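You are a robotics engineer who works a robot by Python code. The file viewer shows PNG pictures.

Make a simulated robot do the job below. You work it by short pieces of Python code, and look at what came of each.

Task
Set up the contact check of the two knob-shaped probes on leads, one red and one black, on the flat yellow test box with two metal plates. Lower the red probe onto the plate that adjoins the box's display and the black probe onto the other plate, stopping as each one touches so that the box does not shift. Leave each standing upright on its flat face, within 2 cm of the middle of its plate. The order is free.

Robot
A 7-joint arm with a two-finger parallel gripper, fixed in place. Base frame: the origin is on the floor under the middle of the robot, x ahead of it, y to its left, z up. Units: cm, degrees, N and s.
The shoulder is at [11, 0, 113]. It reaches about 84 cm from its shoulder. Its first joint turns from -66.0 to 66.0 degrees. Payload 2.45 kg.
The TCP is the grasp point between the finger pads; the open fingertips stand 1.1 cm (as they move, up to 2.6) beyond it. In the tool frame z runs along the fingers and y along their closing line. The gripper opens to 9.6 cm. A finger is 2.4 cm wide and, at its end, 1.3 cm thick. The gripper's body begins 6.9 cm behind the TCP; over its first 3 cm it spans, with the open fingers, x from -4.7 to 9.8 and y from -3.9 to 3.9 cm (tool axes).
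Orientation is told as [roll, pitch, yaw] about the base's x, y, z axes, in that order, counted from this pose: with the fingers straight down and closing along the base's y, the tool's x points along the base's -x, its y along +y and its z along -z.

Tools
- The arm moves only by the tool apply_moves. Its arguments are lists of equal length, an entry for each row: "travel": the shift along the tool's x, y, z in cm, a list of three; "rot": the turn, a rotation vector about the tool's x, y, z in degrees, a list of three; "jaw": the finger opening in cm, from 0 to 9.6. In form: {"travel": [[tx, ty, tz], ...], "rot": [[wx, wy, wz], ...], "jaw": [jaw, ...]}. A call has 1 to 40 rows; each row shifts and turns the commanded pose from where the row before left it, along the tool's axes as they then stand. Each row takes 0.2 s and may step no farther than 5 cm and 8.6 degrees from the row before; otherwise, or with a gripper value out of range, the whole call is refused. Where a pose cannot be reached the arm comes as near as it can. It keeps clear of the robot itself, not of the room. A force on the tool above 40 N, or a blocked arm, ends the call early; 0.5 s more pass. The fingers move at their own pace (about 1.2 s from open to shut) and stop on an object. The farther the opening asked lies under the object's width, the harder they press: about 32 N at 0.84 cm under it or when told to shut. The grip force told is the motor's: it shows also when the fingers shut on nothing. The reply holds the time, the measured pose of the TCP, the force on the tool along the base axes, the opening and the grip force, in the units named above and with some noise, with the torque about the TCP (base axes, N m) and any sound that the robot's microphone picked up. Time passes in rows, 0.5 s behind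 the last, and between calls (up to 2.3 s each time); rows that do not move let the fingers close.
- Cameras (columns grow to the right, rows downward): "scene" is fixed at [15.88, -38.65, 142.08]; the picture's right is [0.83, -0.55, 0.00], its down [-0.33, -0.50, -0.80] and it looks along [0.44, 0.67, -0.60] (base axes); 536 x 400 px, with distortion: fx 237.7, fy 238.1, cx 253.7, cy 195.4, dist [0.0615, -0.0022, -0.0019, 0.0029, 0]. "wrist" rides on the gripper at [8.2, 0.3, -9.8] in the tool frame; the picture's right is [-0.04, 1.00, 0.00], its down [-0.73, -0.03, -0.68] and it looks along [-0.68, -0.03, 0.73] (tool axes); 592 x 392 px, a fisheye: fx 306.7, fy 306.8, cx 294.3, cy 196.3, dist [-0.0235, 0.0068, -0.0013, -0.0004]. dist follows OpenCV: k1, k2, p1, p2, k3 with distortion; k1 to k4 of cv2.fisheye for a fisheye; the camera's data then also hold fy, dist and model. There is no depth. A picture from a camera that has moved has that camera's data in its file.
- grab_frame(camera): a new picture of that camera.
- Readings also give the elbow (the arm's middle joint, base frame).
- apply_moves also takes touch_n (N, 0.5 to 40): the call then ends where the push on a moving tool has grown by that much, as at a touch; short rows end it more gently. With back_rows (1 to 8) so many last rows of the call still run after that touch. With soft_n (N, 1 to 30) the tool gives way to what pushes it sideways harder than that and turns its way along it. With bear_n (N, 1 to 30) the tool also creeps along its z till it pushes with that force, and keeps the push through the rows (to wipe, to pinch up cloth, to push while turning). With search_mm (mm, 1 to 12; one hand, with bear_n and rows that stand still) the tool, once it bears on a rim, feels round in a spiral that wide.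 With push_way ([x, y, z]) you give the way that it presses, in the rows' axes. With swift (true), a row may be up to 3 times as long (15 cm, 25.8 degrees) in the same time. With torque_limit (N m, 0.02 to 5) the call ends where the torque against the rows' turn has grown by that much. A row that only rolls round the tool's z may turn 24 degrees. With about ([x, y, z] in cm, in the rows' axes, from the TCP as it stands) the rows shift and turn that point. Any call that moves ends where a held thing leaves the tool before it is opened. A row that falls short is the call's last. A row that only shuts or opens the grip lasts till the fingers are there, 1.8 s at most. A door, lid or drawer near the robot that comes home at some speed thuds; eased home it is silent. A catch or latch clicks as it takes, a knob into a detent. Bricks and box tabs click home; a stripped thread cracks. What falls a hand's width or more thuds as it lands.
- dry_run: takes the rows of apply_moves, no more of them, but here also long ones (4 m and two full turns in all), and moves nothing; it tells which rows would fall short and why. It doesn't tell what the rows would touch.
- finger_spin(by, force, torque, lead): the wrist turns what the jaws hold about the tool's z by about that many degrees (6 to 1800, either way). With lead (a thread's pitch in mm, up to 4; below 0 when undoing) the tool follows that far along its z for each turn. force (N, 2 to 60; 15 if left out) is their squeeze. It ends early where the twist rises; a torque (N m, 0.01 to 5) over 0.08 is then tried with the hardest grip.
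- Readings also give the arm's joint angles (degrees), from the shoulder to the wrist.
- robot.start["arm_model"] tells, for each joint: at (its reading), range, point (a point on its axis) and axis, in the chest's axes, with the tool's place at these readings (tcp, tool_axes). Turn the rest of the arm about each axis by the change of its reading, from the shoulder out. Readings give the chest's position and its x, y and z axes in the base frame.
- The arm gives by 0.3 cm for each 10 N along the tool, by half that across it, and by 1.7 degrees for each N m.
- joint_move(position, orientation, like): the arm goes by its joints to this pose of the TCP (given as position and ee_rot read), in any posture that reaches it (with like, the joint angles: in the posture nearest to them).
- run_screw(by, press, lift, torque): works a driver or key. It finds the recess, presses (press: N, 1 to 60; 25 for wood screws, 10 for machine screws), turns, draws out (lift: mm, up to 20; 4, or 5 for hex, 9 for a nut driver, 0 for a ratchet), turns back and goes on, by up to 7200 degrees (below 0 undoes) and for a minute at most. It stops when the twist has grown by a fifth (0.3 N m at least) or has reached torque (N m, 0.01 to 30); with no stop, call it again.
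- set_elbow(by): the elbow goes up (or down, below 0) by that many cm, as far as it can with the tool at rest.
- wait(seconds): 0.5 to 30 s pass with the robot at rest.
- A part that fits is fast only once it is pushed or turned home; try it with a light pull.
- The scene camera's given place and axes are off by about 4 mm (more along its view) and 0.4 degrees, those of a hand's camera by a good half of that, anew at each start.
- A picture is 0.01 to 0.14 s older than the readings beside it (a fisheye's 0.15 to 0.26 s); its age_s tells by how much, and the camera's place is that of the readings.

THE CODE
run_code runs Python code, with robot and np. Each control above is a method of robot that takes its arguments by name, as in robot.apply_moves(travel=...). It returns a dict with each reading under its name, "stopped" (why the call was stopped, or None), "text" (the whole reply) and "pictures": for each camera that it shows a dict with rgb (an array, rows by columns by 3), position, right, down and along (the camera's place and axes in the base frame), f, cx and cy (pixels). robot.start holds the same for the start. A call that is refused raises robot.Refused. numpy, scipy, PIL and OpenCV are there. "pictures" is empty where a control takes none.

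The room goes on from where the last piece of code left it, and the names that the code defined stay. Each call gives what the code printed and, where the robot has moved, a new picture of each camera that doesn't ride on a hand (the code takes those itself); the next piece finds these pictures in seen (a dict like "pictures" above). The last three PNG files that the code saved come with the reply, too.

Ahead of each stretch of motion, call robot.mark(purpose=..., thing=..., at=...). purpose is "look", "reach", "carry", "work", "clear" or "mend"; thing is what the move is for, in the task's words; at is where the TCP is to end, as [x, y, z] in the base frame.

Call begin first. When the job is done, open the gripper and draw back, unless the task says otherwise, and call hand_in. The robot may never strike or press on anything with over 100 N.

Request:
begin()

```text
The code runs in /workdir/runs/start0.
clock: 0.0
position: [32.19, 18.42, 117.81]
ee_rot: [0.0, 0.0, 0.0]
ft_force: [-0.4, 0.9, -0.9]
ft_torque: [0.0, 0.04, 0.04]
grip_width: 9.6
finger_force: 0.1
joint angles: [-39.5, -7.1, 1.3, 113.7, 0.2, 73.4, 40.8]
elbow: [10.1, -0.84, 145.27]
chest position: [10.91, 0.02, 113.06]
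chest axes: [[1.0, 0.0, 0.0], [0.0, 1.0, 0.0], [0.0, 0.0, 1.0]]
at 0 s; pictures: scene
```

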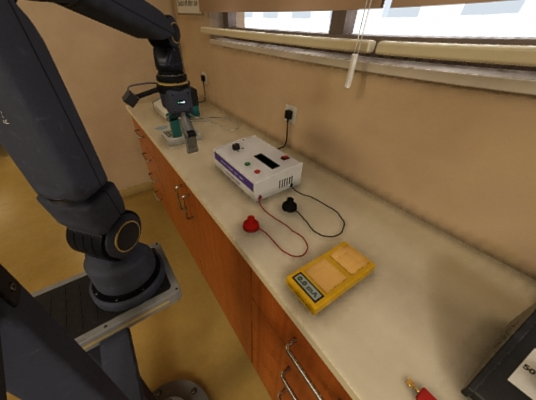

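```python
from PIL import Image
import cv2
print(robot.start.keys())
print(robot.start['arm_model'])
s=robot.grab_frame(camera='scene')
print(s['text'])
P=s['pictures']['scene']
print({k:v for k,v in P.items() if k!='rgb'})
S0=P
Image.fromarray(P['rgb'][120:330,190:400]).resize((1260,1260),Image.BICUBIC).save('a.png')
w=robot.grab_frame(camera='wrist')
W0=w['pictures']['wrist']
print({k:v for k,v in W0.items() if k!='rgb'})
Image.fromarray(W0['rgb']).resize((1184,784),Image.BICUBIC).save('b.png')
```

```text
dict_keys(['stopped', 'text', 'clock', 'position', 'ee_rot', 'ft_force', 'ft_torque', 'grip_width', 'finger_force', 'joint angles', 'elbow', 'chest position', 'chest axes', 'pictures', 'arm_model'])
{'at': [-39.48, -7.13, 1.34, 113.73, 0.17, 73.4, 40.75], 'range': [[-64.0, 64.0], [-84.0, 118.0], [-147.0, 147.0], [2.0, 147.0], [-164.0, 164.0], [-115.0, 115.0], [-172.0, 172.0]], 'point': [[0.0, 0.0, -11.6], [0.0, 0.0, 0.0], [-0.93, -0.76, 9.6], [-1.0, -0.74, 32.34], [6.51, 5.74, 32.28], [21.2, 18.4, 26.5], [21.2, 18.4, 20.0]], 'axis': [[0.0, 0.0, -1.0], [-0.6358, 0.7719, 0.0], [-0.0958, -0.0789, 0.9923], [-0.6535, 0.7569, -0.0029], [0.7259, 0.6256, -0.2857], [-0.6528, 0.7575, -0.0001], [0.0001, 0.0, -1.0]], 'slides': [False, False, False, False, False, False, False], 'tcp': [21.2, 18.4, 4.84], 'tool_axes': [[-1.0, -0.0001, -0.0001], [-0.0001, 1.0, 0.0], [0.0001, 0.0, -1.0]]}
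taken
{'position': array([ 15.88, -38.65, 142.08]), 'right': array([ 0.8331, -0.5531,  0.    ]), 'down': array([-0.3293, -0.496 , -0.8034]), 'along': array([ 0.4444,  0.6693, -0.5954]), 'f': 237.7, 'cx': 253.7, 'cy': 195.4, 'fy': 238.1, 'dist': array([ 0.0615, -0.0022, -0.0019,  0.0029,  0.    ]), 'model': 'radial', 'age_s': 0.045}
{'position': array([ 23.88,  18.71, 127.57]), 'right': array([ 4.150e-02,  9.991e-01, -1.000e-04]), 'down': array([ 0.7347, -0.0304,  0.6776]), 'along': array([ 0.6771, -0.0282, -0.7354]), 'f': 306.7, 'cx': 294.3, 'cy': 196.3, 'fy': 306.8, 'dist': array([-0.0235,  0.0068, -0.0013, -0.0004]), 'model': 'fisheye', 'age_s': 0.243}
at 0 s; pictures: a.png, b.png
```

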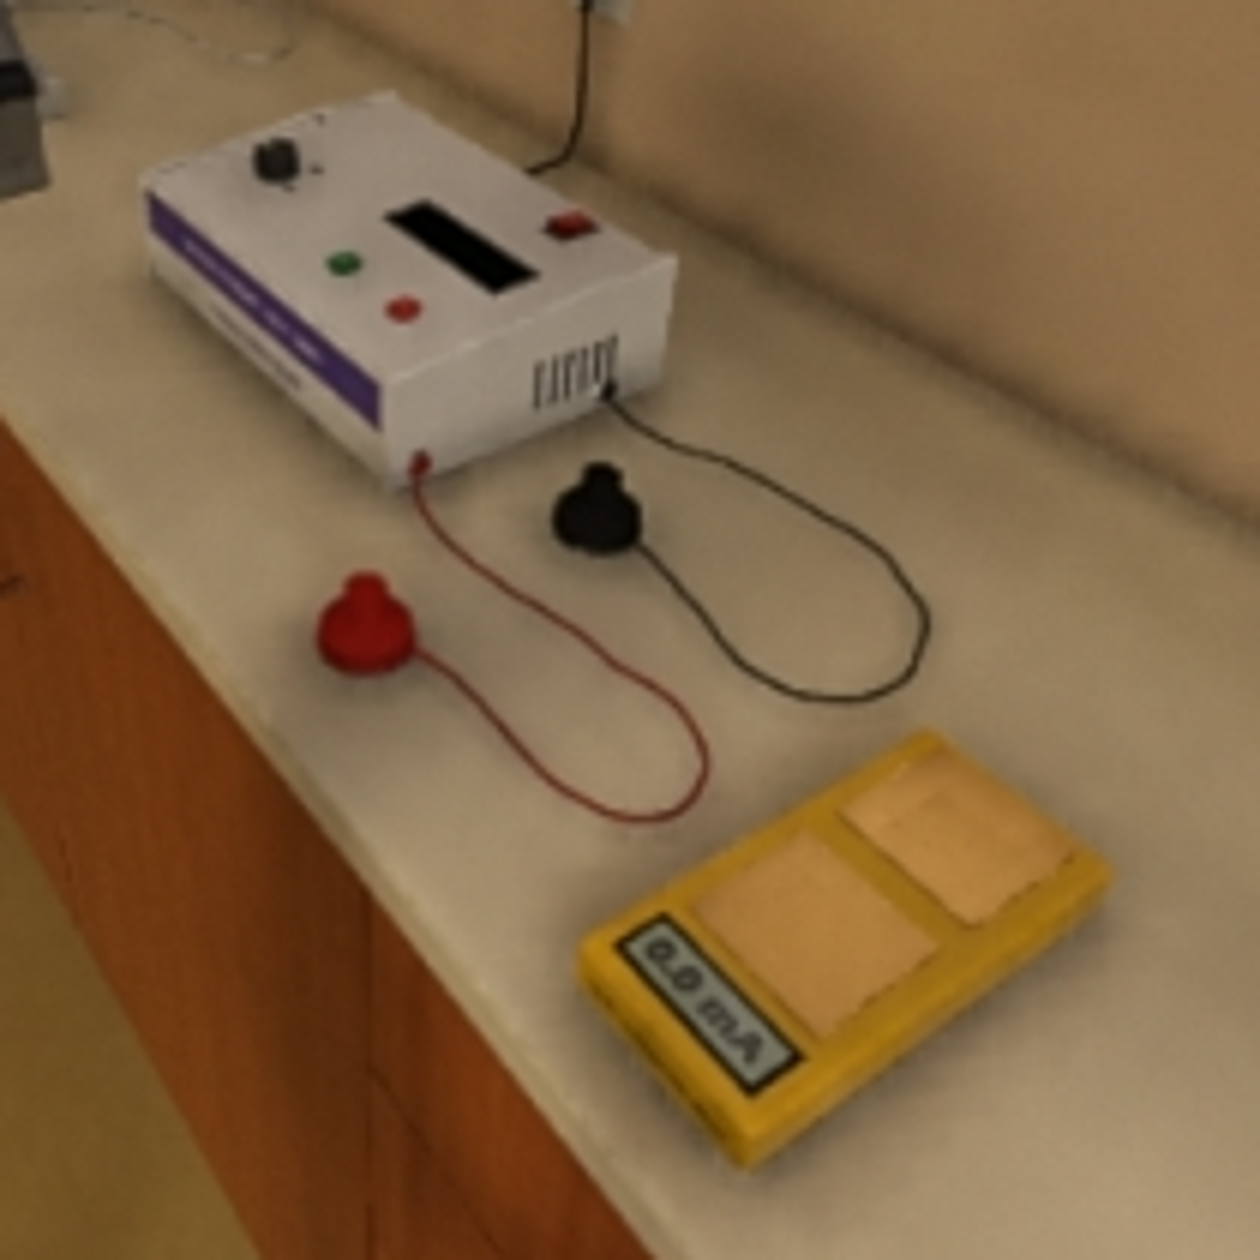

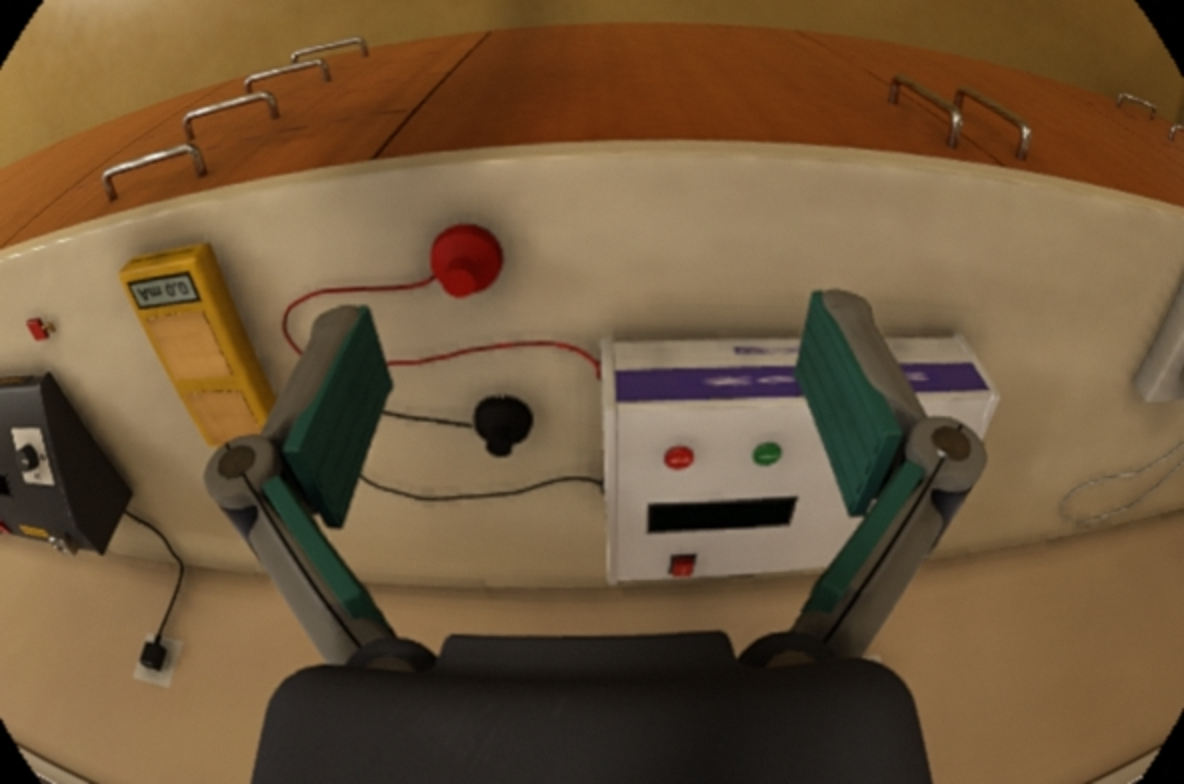

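```python
from PIL import ImageDraw
from scipy.spatial.transform import Rotation as Rot
from scipy.optimize import least_squares
def avg(cam,n=6):
    ps=[robot.grab_frame(camera=cam)['pictures'][cam] for _ in range(n)]
    P=dict(ps[-1]); P['rgb']=np.mean([p['rgb'].astype(float) for p in ps],0).round().astype(np.uint8); return P
def K(P): return np.array([[P['f'],0,P['cx']],[0,P['fy'],P['cy']],[0,0,1.]])
def RM(P): return np.array([P['right'],P['down'],P['along']])
def ray(P,uv):
    a=np.array(uv,float).reshape(-1,1,2)
    if P['model']=='fisheye': n=cv2.fisheye.undistortPoints(a,K(P),np.array(P['dist'],float))
    else: n=cv2.undistortPoints(a,K(P),np.array(P['dist'],float))
    n=n.reshape(-1,2); d=np.c_[n,np.ones(len(n))]@RM(P); d/=np.linalg.norm(d,axis=1)[:,None]
    return d[0] if len(d)==1 else d
def proj(P,X):
    X=np.array(X,float).reshape(-1,3); c=(X-P['position'])@RM(P).T
    if P['model']=='fisheye': u,_=cv2.fisheye.projectPoints(c.reshape(-1,1,3),np.zeros(3),np.zeros(3),K(P),np.array(P['dist'],float))
    else: u,_=cv2.projectPoints(c.reshape(-1,1,3),np.zeros(3),np.zeros(3),K(P),np.array(P['dist'],float))
    return u.reshape(-1,2)
def tri(obs):
    A=np.zeros((3,3));b=np.zeros(3)
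    for P,uv in obs:
        d=ray(P,uv);M=np.eye(3)-np.outer(d,d);A+=M;b+=M@P['position']
    X=np.linalg.solve(A,b)
    return X,[np.round(proj(P,X)[0]-uv,1) for P,uv in obs]
def onz(P,uv,z):
    d=ray(P,uv);return P['position']+d*(z-P['position'][2])/d[2]
def crop(P,x0,y0,x1,y1,s,name=None,pts=None,gam=1.0,grid=10):
    a=P['rgb'][y0:y1,x0:x1]
    a=(255*(a/255.)**gam).astype(np.uint8)
    im=Image.fromarray(a).resize(((x1-x0)*s,(y1-y0)*s),Image.BICUBIC);d=ImageDraw.Draw(im)
    for x in range(-(-x0//grid)*grid,x1,grid):
        X=(x-x0+.5)*s;d.line([X,0,X,8],fill='cyan');d.text((X+2,8),str(x),fill='cyan')
    for y in range(-(-y0//grid)*grid,y1,grid):
        Y=(y-y0+.5)*s;d.line([0,Y,8,Y],fill='cyan');d.text((10,Y-5),str(y),fill='cyan')
    if pts is not None:
        for u,v in pts:
            X=(u-x0+.5)*s;Y=(v-y0+.5)*s;d.ellipse([X-1.5,Y-1.5,X+1.5,Y+1.5],fill='lime')
    if name: im.save(name)
    return im
S0=avg('scene');W0=avg('wrist')
crop(S0,235,185,310,245,16,'a.png',gam=.6)
crop(W0,200,100,290,240,9,'b.png',gam=.6)
crop(W0,50,110,150,230,10,'c.png',gam=.8)
```

```text
at 0 s; pictures: a.png, b.png, c.png
```

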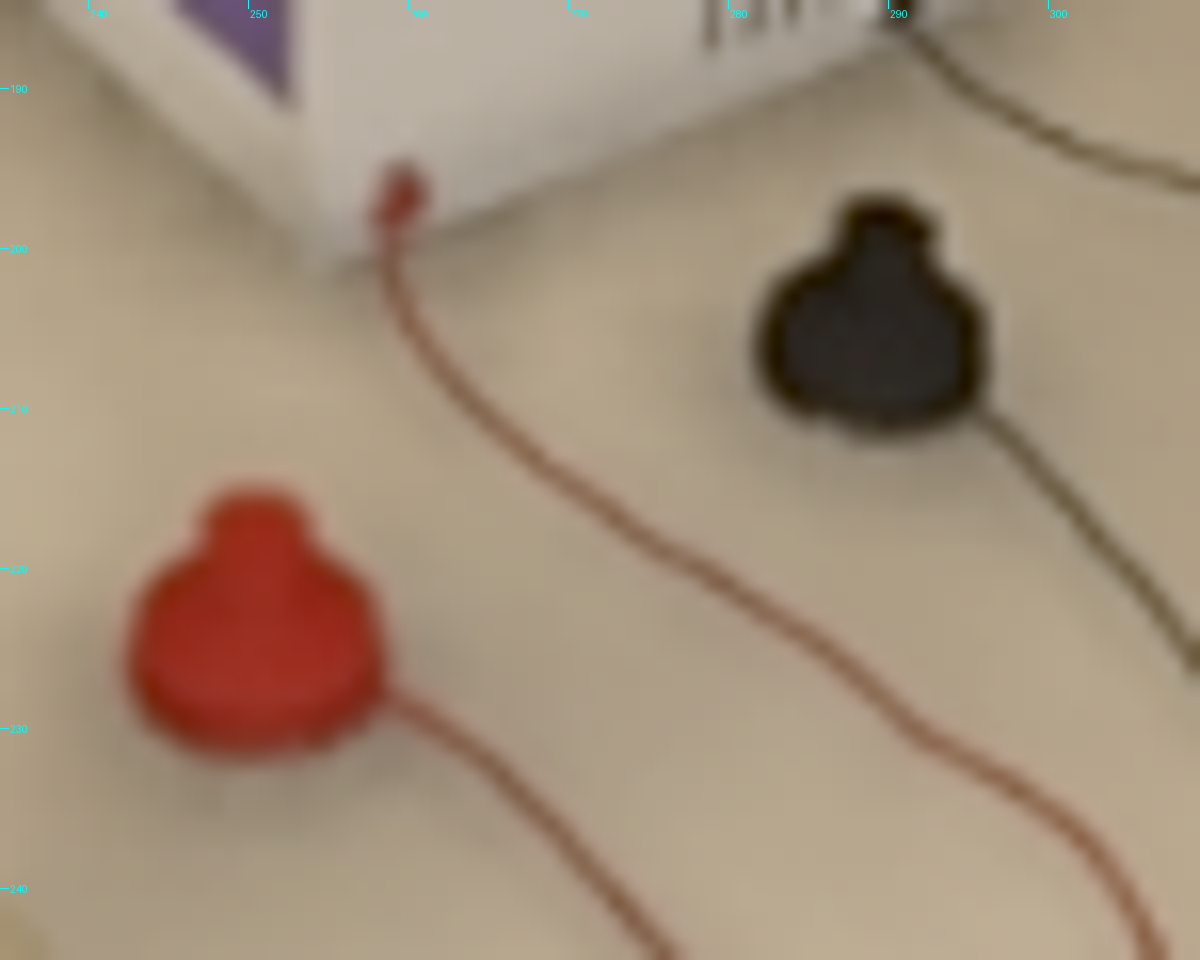

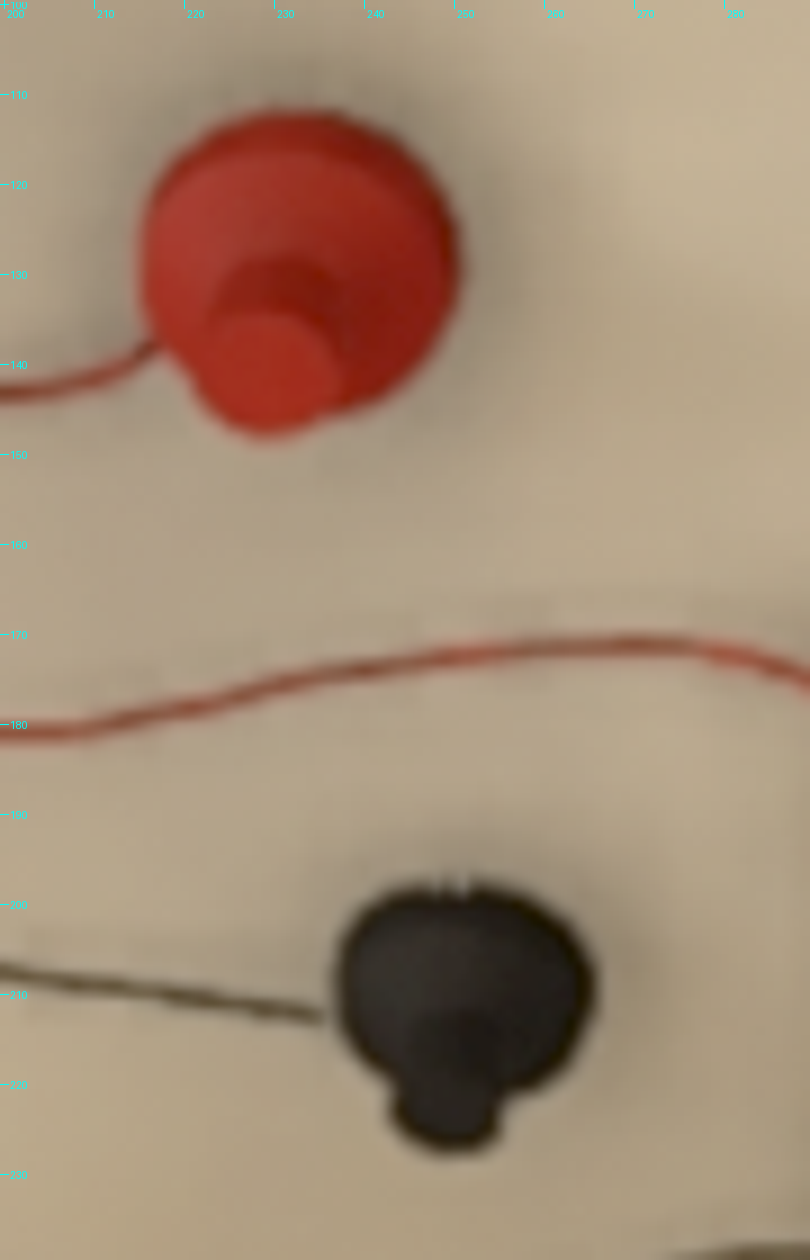

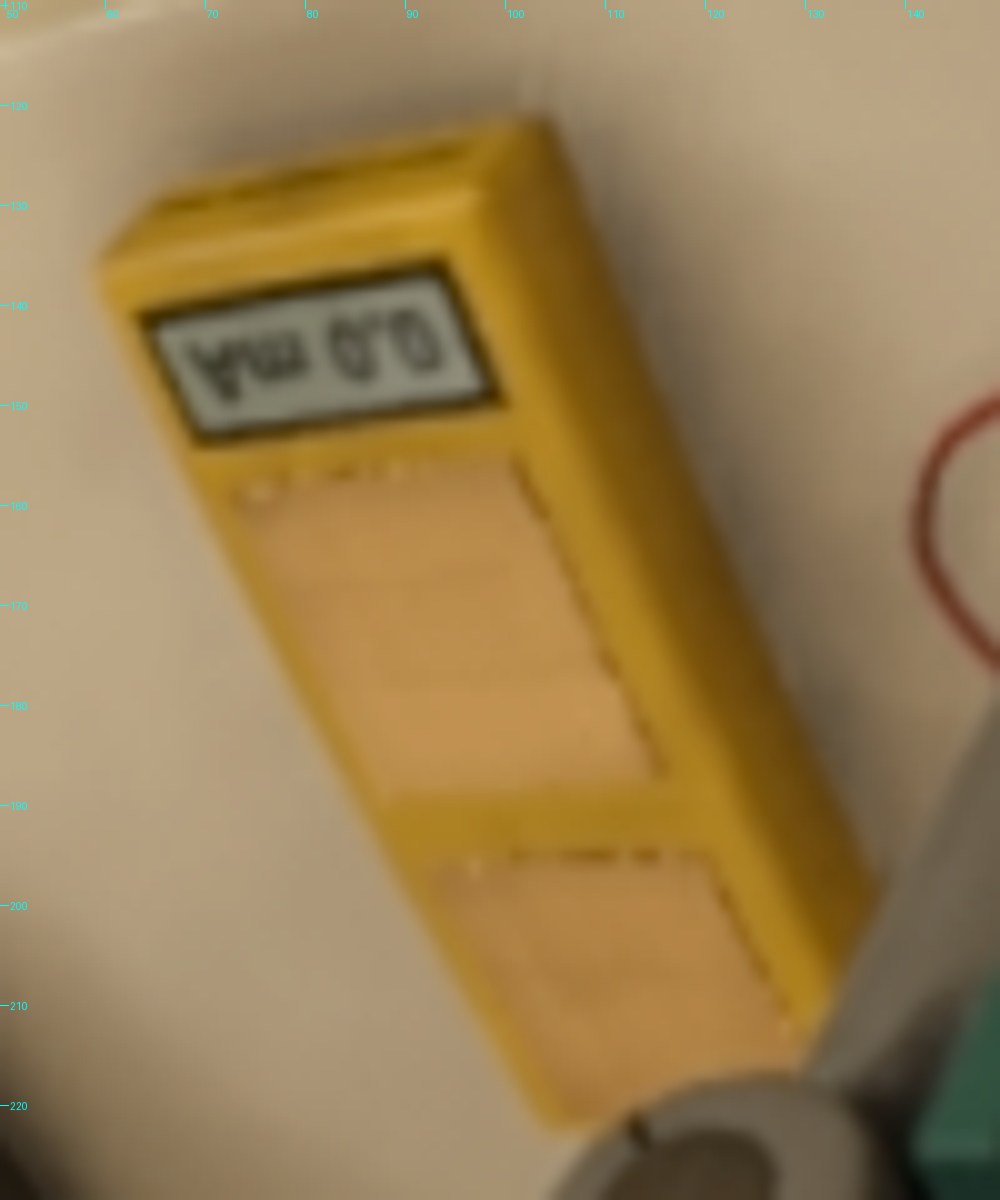

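```python
crop(S0,280,235,382,320,12,'a.png',gam=.9)
crop(S0,205,128,310,210,12,'b.png',gam=.9)
crop(W0,290,160,420,300,9,'c.png',gam=.9)
```

```text
at 0 s; pictures: a.png, b.png, c.png
```

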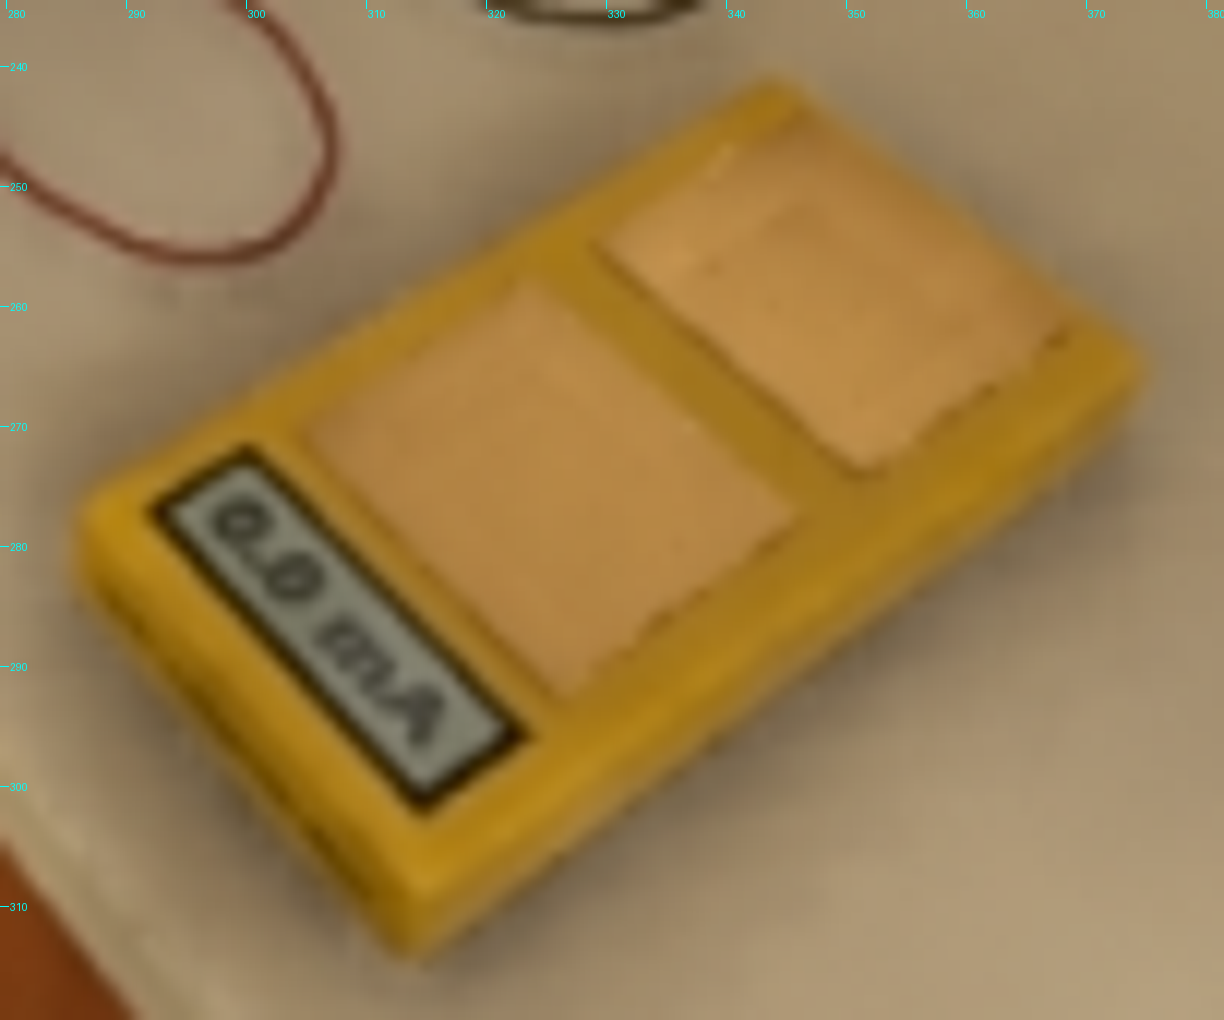

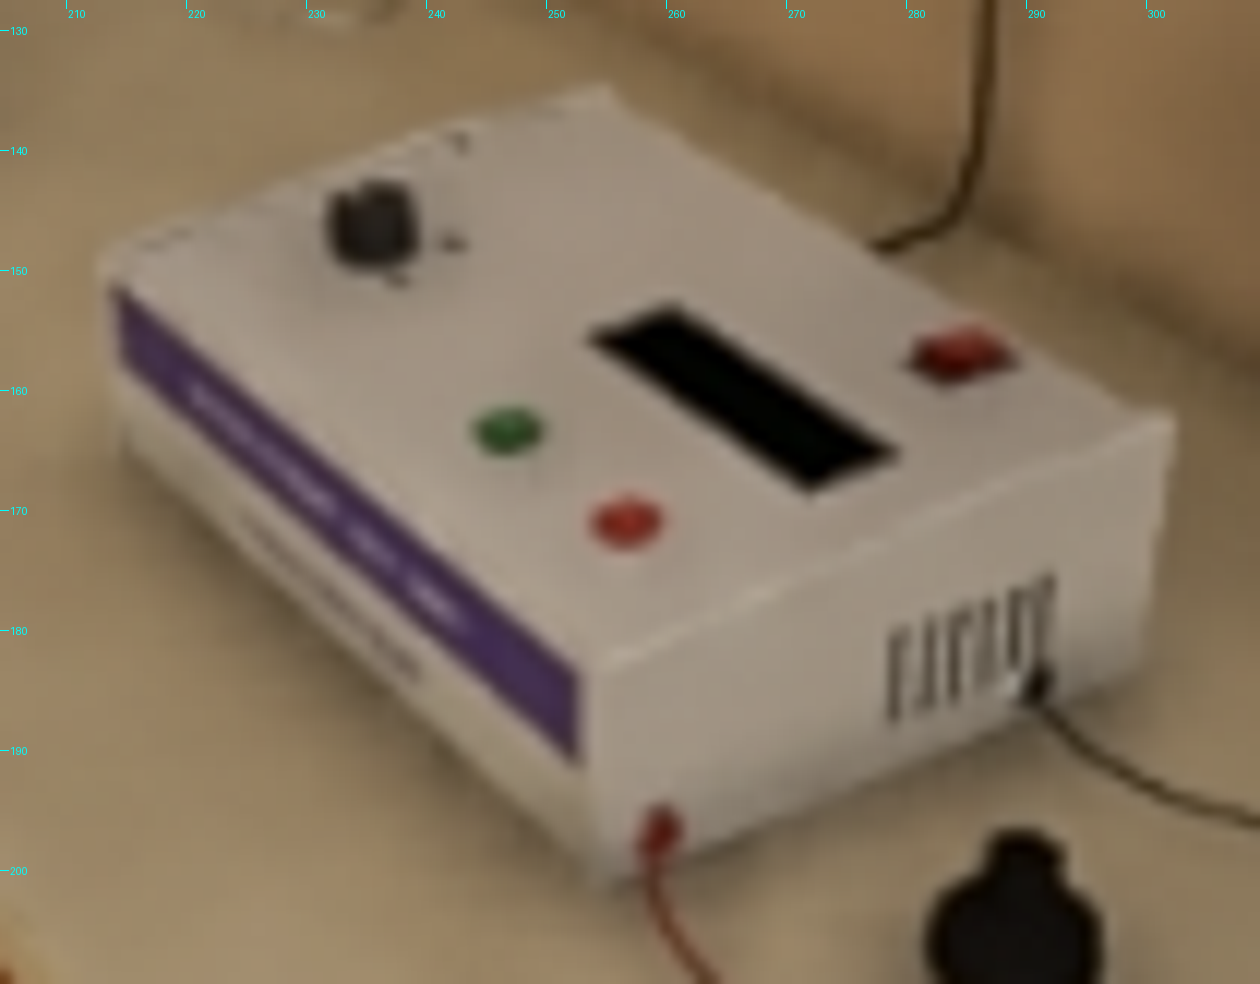

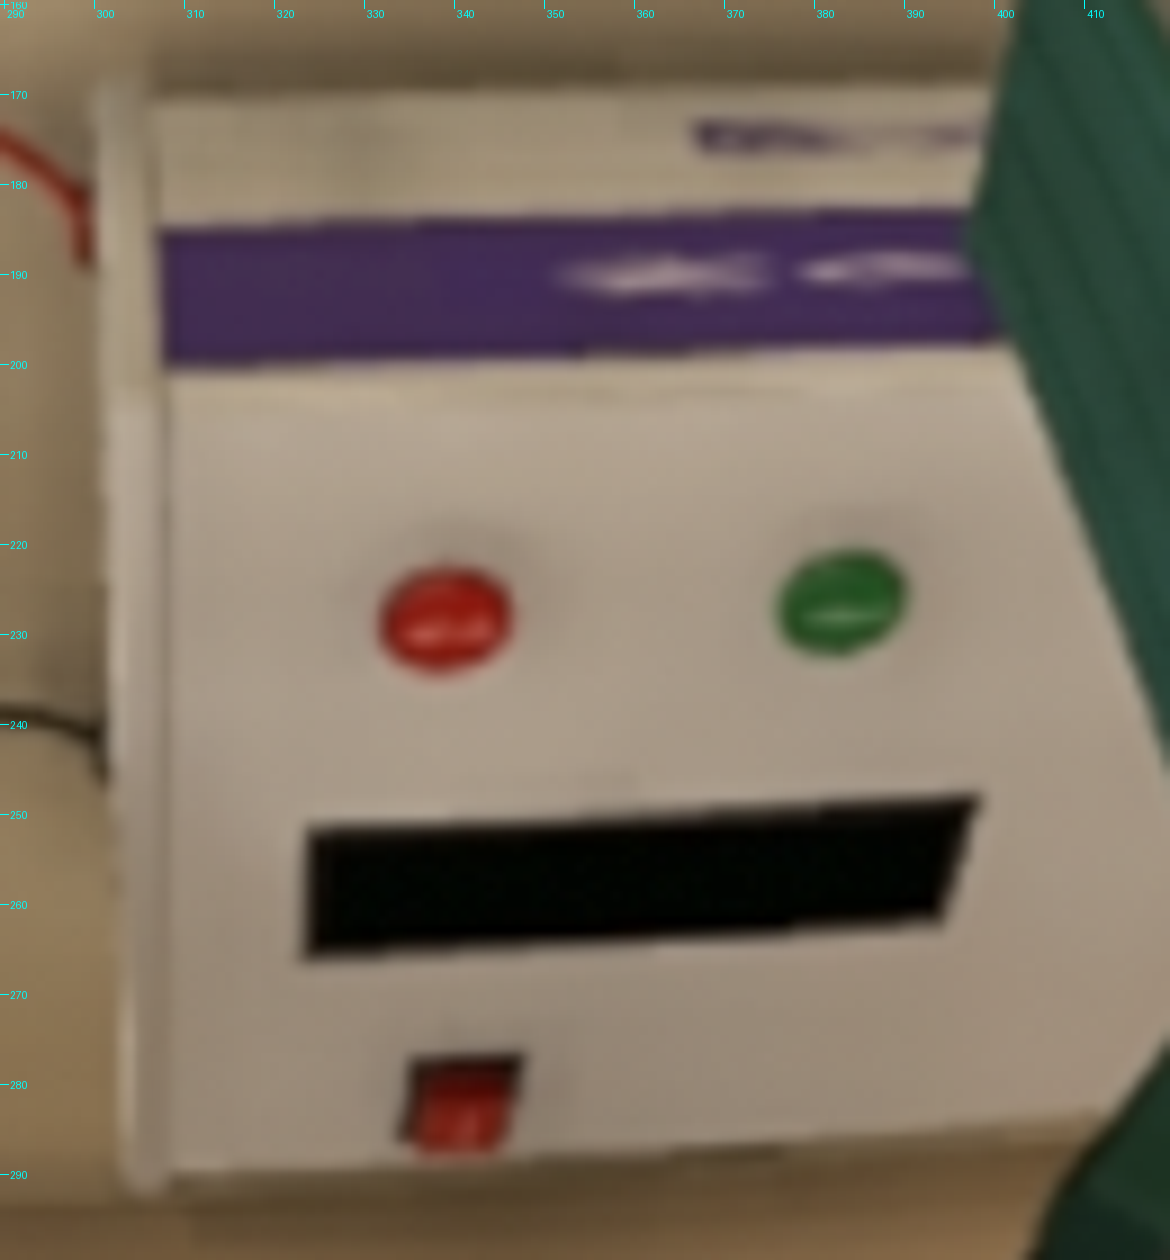

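```python
np.set_printoptions(precision=2,suppress=True)
def px(x0,y0,s): return lambda X,Y:np.array([x0+X/s-.5,y0+Y/s-.5])
sb=px(280,235,12); wb=px(50,110,10); su=px(205,128,12); wu=px(290,160,9); sp=px(235,185,16); wp=px(200,100,9)
M={'dispNL':(sb(143,511),wb(448,257)),'dispFL':(sb(248,441),wb(508,406)),'dispFR':(sb(536,737),wb(197,449)),'dispNR':(sb(423,818),wb(134,315)),
'p1NL':(sb(299,432),wb(514,455)),'p1FL':(sb(529,277),wb(667,780)),'p1FR':(sb(802,516),wb(388,797)),'p1NR':(sb(567,702),wb(230,487)),
'p2NL':(sb(593,241),wb(703,853)),'p2NR':(sb(865,477),wb(427,866)),
'boxbotNR':(sb(410,968),wb(165,190)),
'redbtn':(su(627,521),wu(446,620)),'grnbtn':(su(508,430),wu(842,602)),
'uNR':(su(811,494),wu(306,827)),'uFR':(su(902,452),wu(301,963)),'uFL':(su(672,301),wu(943,925)),'uNL':(su(584,339),wu(982,792)),
'stripeT':(su(580,675),wu(163,373)),'stripeB':(su(580,770),wu(159,231)),'ubot':(su(598,888),wu(97,88)),
'redtop':(sp(255,522),wp(266,375)),'blktop':(sp(886,226),wp(446,1112)),'redbase':(sp(256,668),wp(303,258)),'blkbase':(sp(872,360),wp(468,982))}
T={}
for k,(a,b) in M.items():
    T[k],e=tri([(S0,a),(W0,b)]);print(k,T[k],e)
```

```text
dispNL [ 43.08 -14.3   90.88] [array([-0.2,  0.2]), array([0.1, 0.5])]
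dispFL [ 45.97 -14.27  90.98] [array([-0.2,  0.2]), array([0.1, 0.4])]
dispFR [ 46.   -22.06  90.96] [array([-0.3,  0.3]), array([0.1, 0.6])]
dispNR [ 43.08 -22.04  90.96] [array([-0.2,  0.2]), array([0.1, 0.4])]
p1NL [ 47.01 -14.67  90.93] [array([-0.3,  0.3]), array([0.1, 0.6])]
p1FL [ 54.05 -14.51  91.06] [array([-0.,  0.]), array([0. , 0.1])]
p1FR [ 54.13 -21.65  91.03] [array([-0.1,  0.1]), array([0. , 0.2])]
p1NR [ 47.04 -21.86  90.84] [array([-0.5,  0.5]), array([0.1, 0.9])]
p2NL [ 55.93 -14.59  91.02] [array([-0.2,  0.2]), array([0.1, 0.4])]
p2NR [ 55.99 -21.71  90.95] [array([-0.1,  0.2]), array([0. , 0.2])]
boxbotNR [ 42.24 -23.02  88.05] [array([-0.4,  0.4]), array([0.1, 0.8])]
redbtn [58.87 24.05 97.01] [array([ 0. , -0.1]), array([-0. , -0.2])]
grnbtn [58.93 31.   96.96] [array([ 0. , -0.1]), array([-0. , -0.2])]
uNR [64.23 21.82 97.28] [array([0., 0.]), array([0., 0.])]
uFR [67.81 21.8  97.75] [array([ 0.1, -0.2]), array([-0.1, -0.5])]
uFL [67.91 34.59 97.65] [array([ 0.1, -0.2]), array([-0.1, -0.5])]
uNL [64.36 34.72 97.12] [array([ 0.1, -0.1]), array([-0.1, -0.4])]
stripeT [54.07 19.35 95.76] [array([ 0.1, -0.1]), array([-0. , -0.4])]
stripeB [54.08 19.4  92.3 ] [array([ 0.1, -0.1]), array([-0. , -0.3])]
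ubot [54.05 18.42 88.43] [array([0., 0.]), array([-0., -0.])]
redtop [46.02  8.7  91.91] [array([-0.2,  0.2]), array([0. , 0.5])]
blktop [62.73  9.22 91.91] [array([-0.,  0.]), array([0. , 0.1])]
redbase [46.04  8.65 88.07] [array([ 0., -0.]), array([ 0., -0.])]
blkbase [62.84  9.25 88.15] [array([ 0.1, -0.1]), array([-0. , -0.3])]
at 0 s; pictures: none, as the robot has not moved
```

```python
s6=px(190,120,6)
red=[(415,650),(460,685),(500,730),(550,780),(600,812),(640,820),(680,810),(706,765),(685,710),(620,668),(570,628),(500,585),(445,540),(418,495)]
blk=[(640,545),(690,600),(735,660),(790,690),(850,698),(900,680),(927,620),(890,560),(820,515),(730,462),(670,445),(620,410)]
for L in (red,blk):
    X=np.array([onz(S0,s6(*p),88.2) for p in L]);print(X[:,:2].round(1).tolist(),np.linalg.norm(np.diff(X,axis=0),axis=1).sum())
print('wall',onz(W0,(280,295),88),onz(S0,(400,210),88),'edge',onz(W0,(300,72),88))
for k,p in dict(p2FL=sb(812,123),p2FR=sb(1080,328),p2NL=sb(593,241),p2NR=sb(865,477),bFL=sb(780,75),bFR=sb(1145,350)).items(): print(k,onz(S0,p,91.0))
def rings(c,prof,n=40):
    t=np.linspace(0,2*np.pi,n,endpoint=False)
    return np.vstack([np.c_[c[0]+r*np.cos(t),c[1]+r*np.sin(t),np.full(n,c[2]+h)] for r,h in prof])
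prof=[(2.5,0),(2.5,1.2),(1.0,2.2),(1.1,3.9)]
X=np.vstack([rings([46.03,8.67,88.05],prof),rings([62.8,9.23,88.05],prof)])
crop(S0,235,185,310,245,16,'a.png',gam=.6,pts=proj(S0,X))
crop(W0,200,100,290,240,9,'b.png',gam=.6,pts=proj(W0,X))
Image.fromarray(S0['rgb']).resize((1340,1000),Image.BICUBIC).save('c.png')
```

```text
[[47.8, 6.5], [48.2, 3.1], [48.1, -0.6], [48.1, -4.5], [48.9, -7.3], [50.2, -8.6], [52.1, -9.2], [55.1, -7.9], [56.8, -4.6], [56.0, -0.6], [55.8, 3.2], [54.7, 8.1], [54.4, 13.0], [55.5, 17.4]] 47.0990939806622
[[63.6, 6.4], [62.7, 1.3], [61.4, -3.4], [62.2, -6.6], [64.4, -8.6], [67.5, -9.1], [72.3, -6.9], [74.6, -2.4], [74.4, 2.6], [73.7, 9.4], [71.8, 12.8], [71.8, 17.5]] 50.19564830230952
wall [95.49 11.96 88.  ] [ 93.45 -12.8   88.  ] edge [37.8  18.89 88.  ]
p2FL [ 62.91 -14.9   91.  ]
p2FR [ 62.93 -21.76  91.  ]
p2NL [ 56.05 -14.55  91.  ]
p2NR [ 56.01 -21.72  91.  ]
bFL [ 63.5  -13.52  91.  ]
bFR [ 63.57 -22.84  91.  ]
at 0 s; pictures: a.png, b.png, c.png
```

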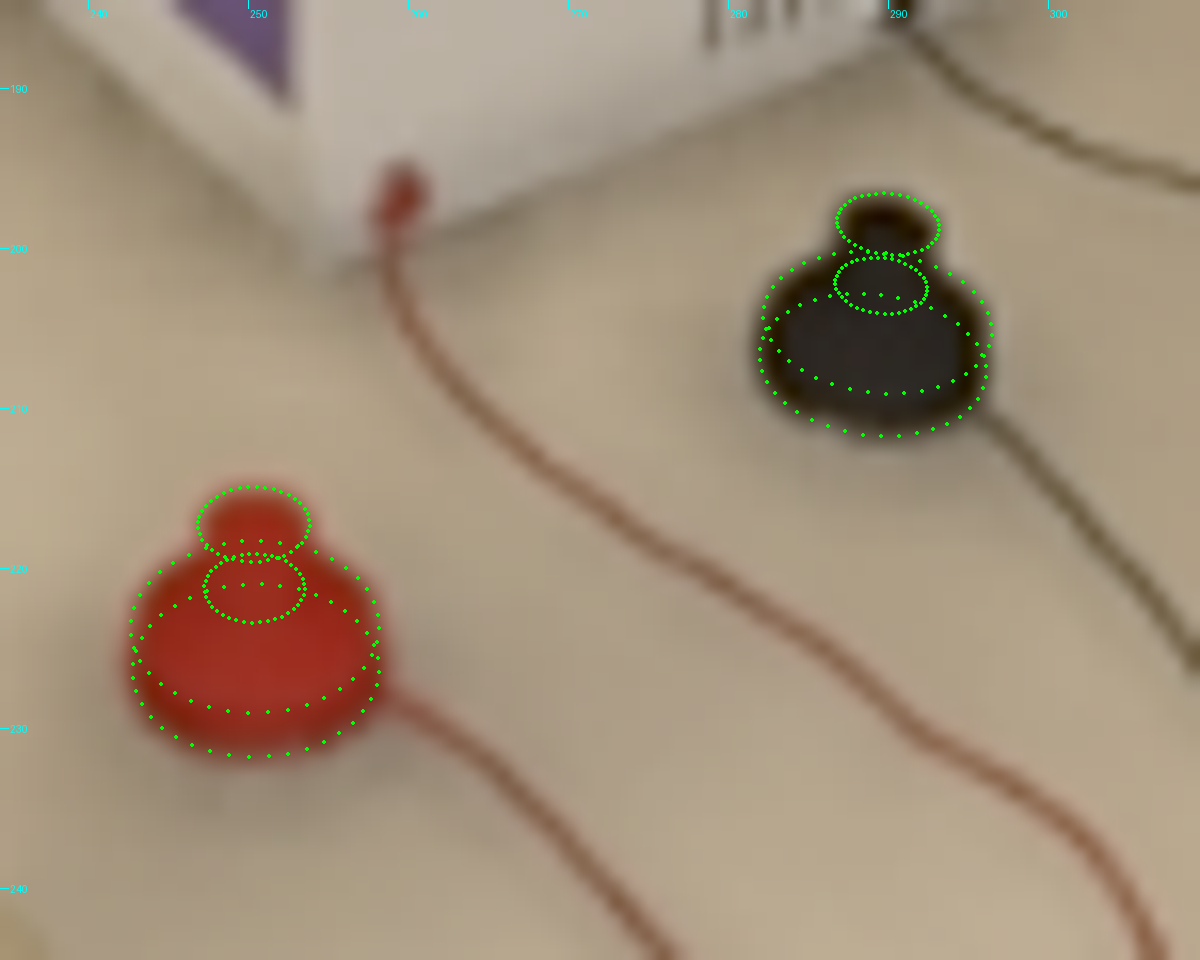

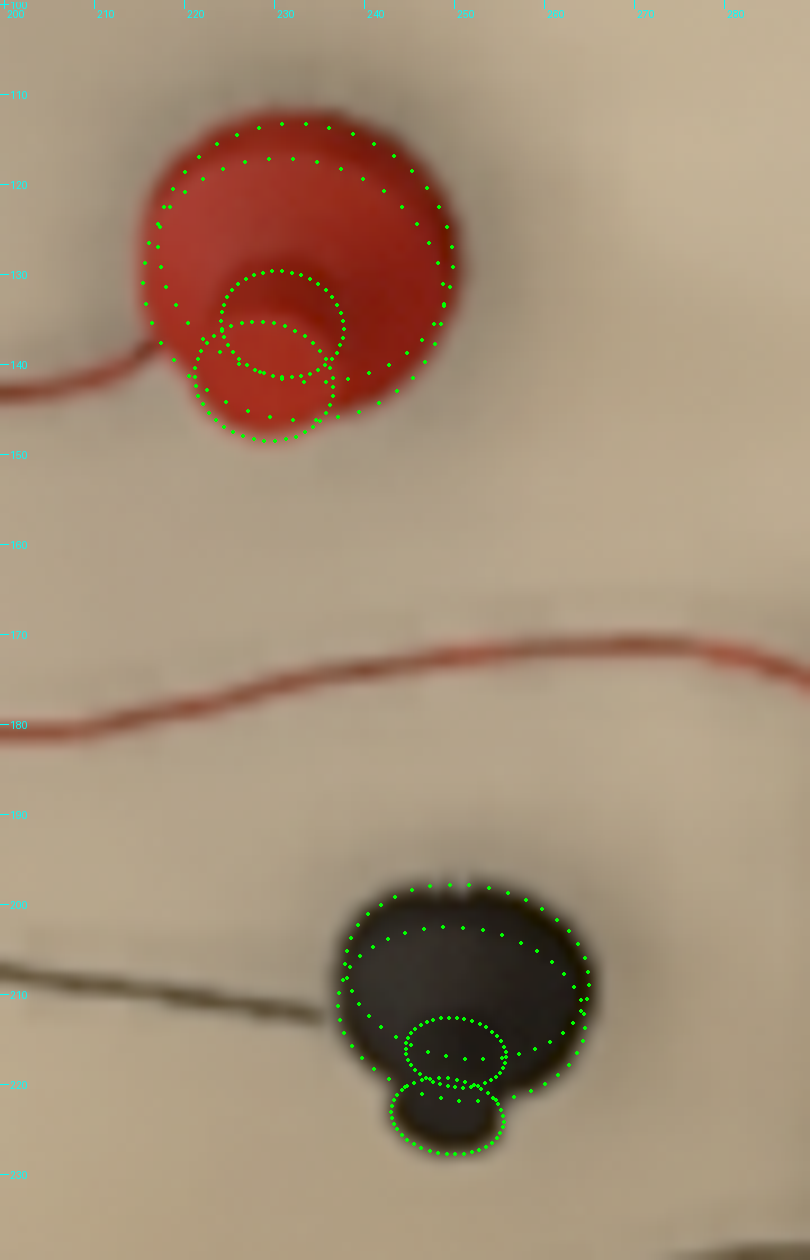

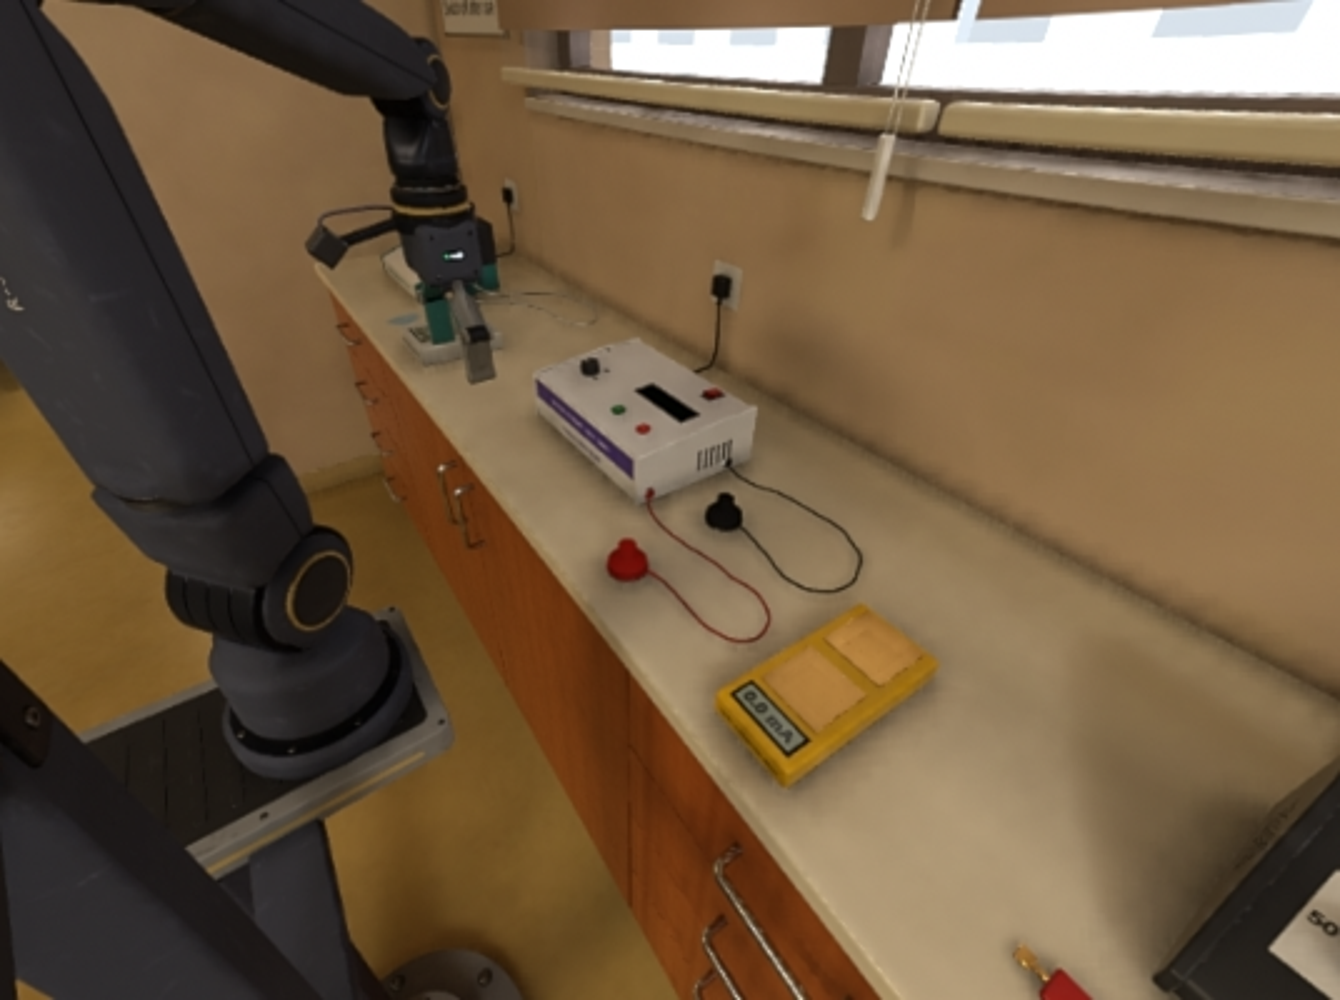

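```python
R0=np.diag([-1.,1,-1])
def Ryaw(y): return Rot.from_euler('z',y,degrees=True).as_matrix()@R0
cur=dict(p=np.array([32.15,18.42,117.85]),yaw=0.,jaw=9.6)
from math import comb
def plan(ctrl,yaw=None,jaw=None,n=12,yr=(0,1),jr=(0,1),ease=True):
    C=np.array([cur['p']]+[np.array(c,float) for c in ctrl]);m=len(C)-1
    t=np.linspace(0,1,400)
    B=sum(comb(m,i)*((1-t)**(m-i)*t**i)[:,None]*C[i] for i in range(m+1))
    L=np.r_[0,np.cumsum(np.linalg.norm(np.diff(B,axis=0),axis=1))]
    u=np.arange(1,n+1)/n; sm=lambda x:(lambda c:3*c**2-2*c**3)(np.clip(x,0,1))
    s=(sm(u) if ease else u)*L[-1]
    Pp=np.c_[[np.interp(s,L,B[:,i]) for i in range(3)]].T
    yaw=cur['yaw'] if yaw is None else yaw; jaw=cur['jaw'] if jaw is None else jaw
    Y=cur['yaw']+(yaw-cur['yaw'])*sm((u-yr[0])/(yr[1]-yr[0]))
    J=cur['jaw']+(jaw-cur['jaw'])*np.clip((u-jr[0])/(jr[1]-jr[0]),0,1)
    tr=[];ro=[];p=cur['p'];y=cur['yaw']
    for q,yy in zip(Pp,Y):
        tr.append((Ryaw(y).T@(q-p)).tolist());ro.append([0,0,-float(yy-y)]);p=q;y=yy
    return dict(travel=tr,rot=ro,jaw=[float(j) for j in J]),dict(p=Pp[-1],yaw=yaw,jaw=jaw)
def go(pl,**kw):
    r=robot.apply_moves(**pl[0],**kw);cur.update(pl[1])
    if r['stopped']: cur['p']=np.array(r['position'],float);print('STOP',r['stopped'])
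    print(r['text']);return r
pl=plan([[60,9.2,112],[62.8,9.23,98]],yaw=-30,jaw=5.0,n=15,jr=(0.1,0.8))
print(robot.dry_run(**pl[0])['text'])
robot.mark(purpose='reach',thing='black probe',at=[62.8,9.23,98])
r=go(pl)
W1=avg('wrist');S1=avg('scene')
X=rings([62.8,9.23,88.05],prof)
Image.fromarray(W1['rgb']).resize((1184,784),Image.BICUBIC).save('a.png')
crop(W1,200,20,400,220,6,'b.png',gam=.5,pts=proj(W1,X))
```

```text
every row is in reach
clock: 3.5
position: [62.71, 9.16, 98.15]
ee_rot: [0.0, 0.2, -30.0]
ft_force: [0.1, 0.0, -0.3]
ft_torque: [0.05, 0.02, -0.02]
grip_width: 4.92
finger_force: 0.0
joint angles: [-16.5, 48.3, -11.2, 73.2, 9.8, 59.5, 34.0]
elbow: [36.28, 6.8, 132.44]
joints allow a turn about the tool's z of: [160.0, -240.0]
chest position: [10.91, 0.02, 113.06]
chest axes: [[1.0, 0.0, 0.0], [0.0, 1.0, 0.0], [0.0, 0.0, 1.0]]
at 4 s; pictures: scene, a.png, b.png
```

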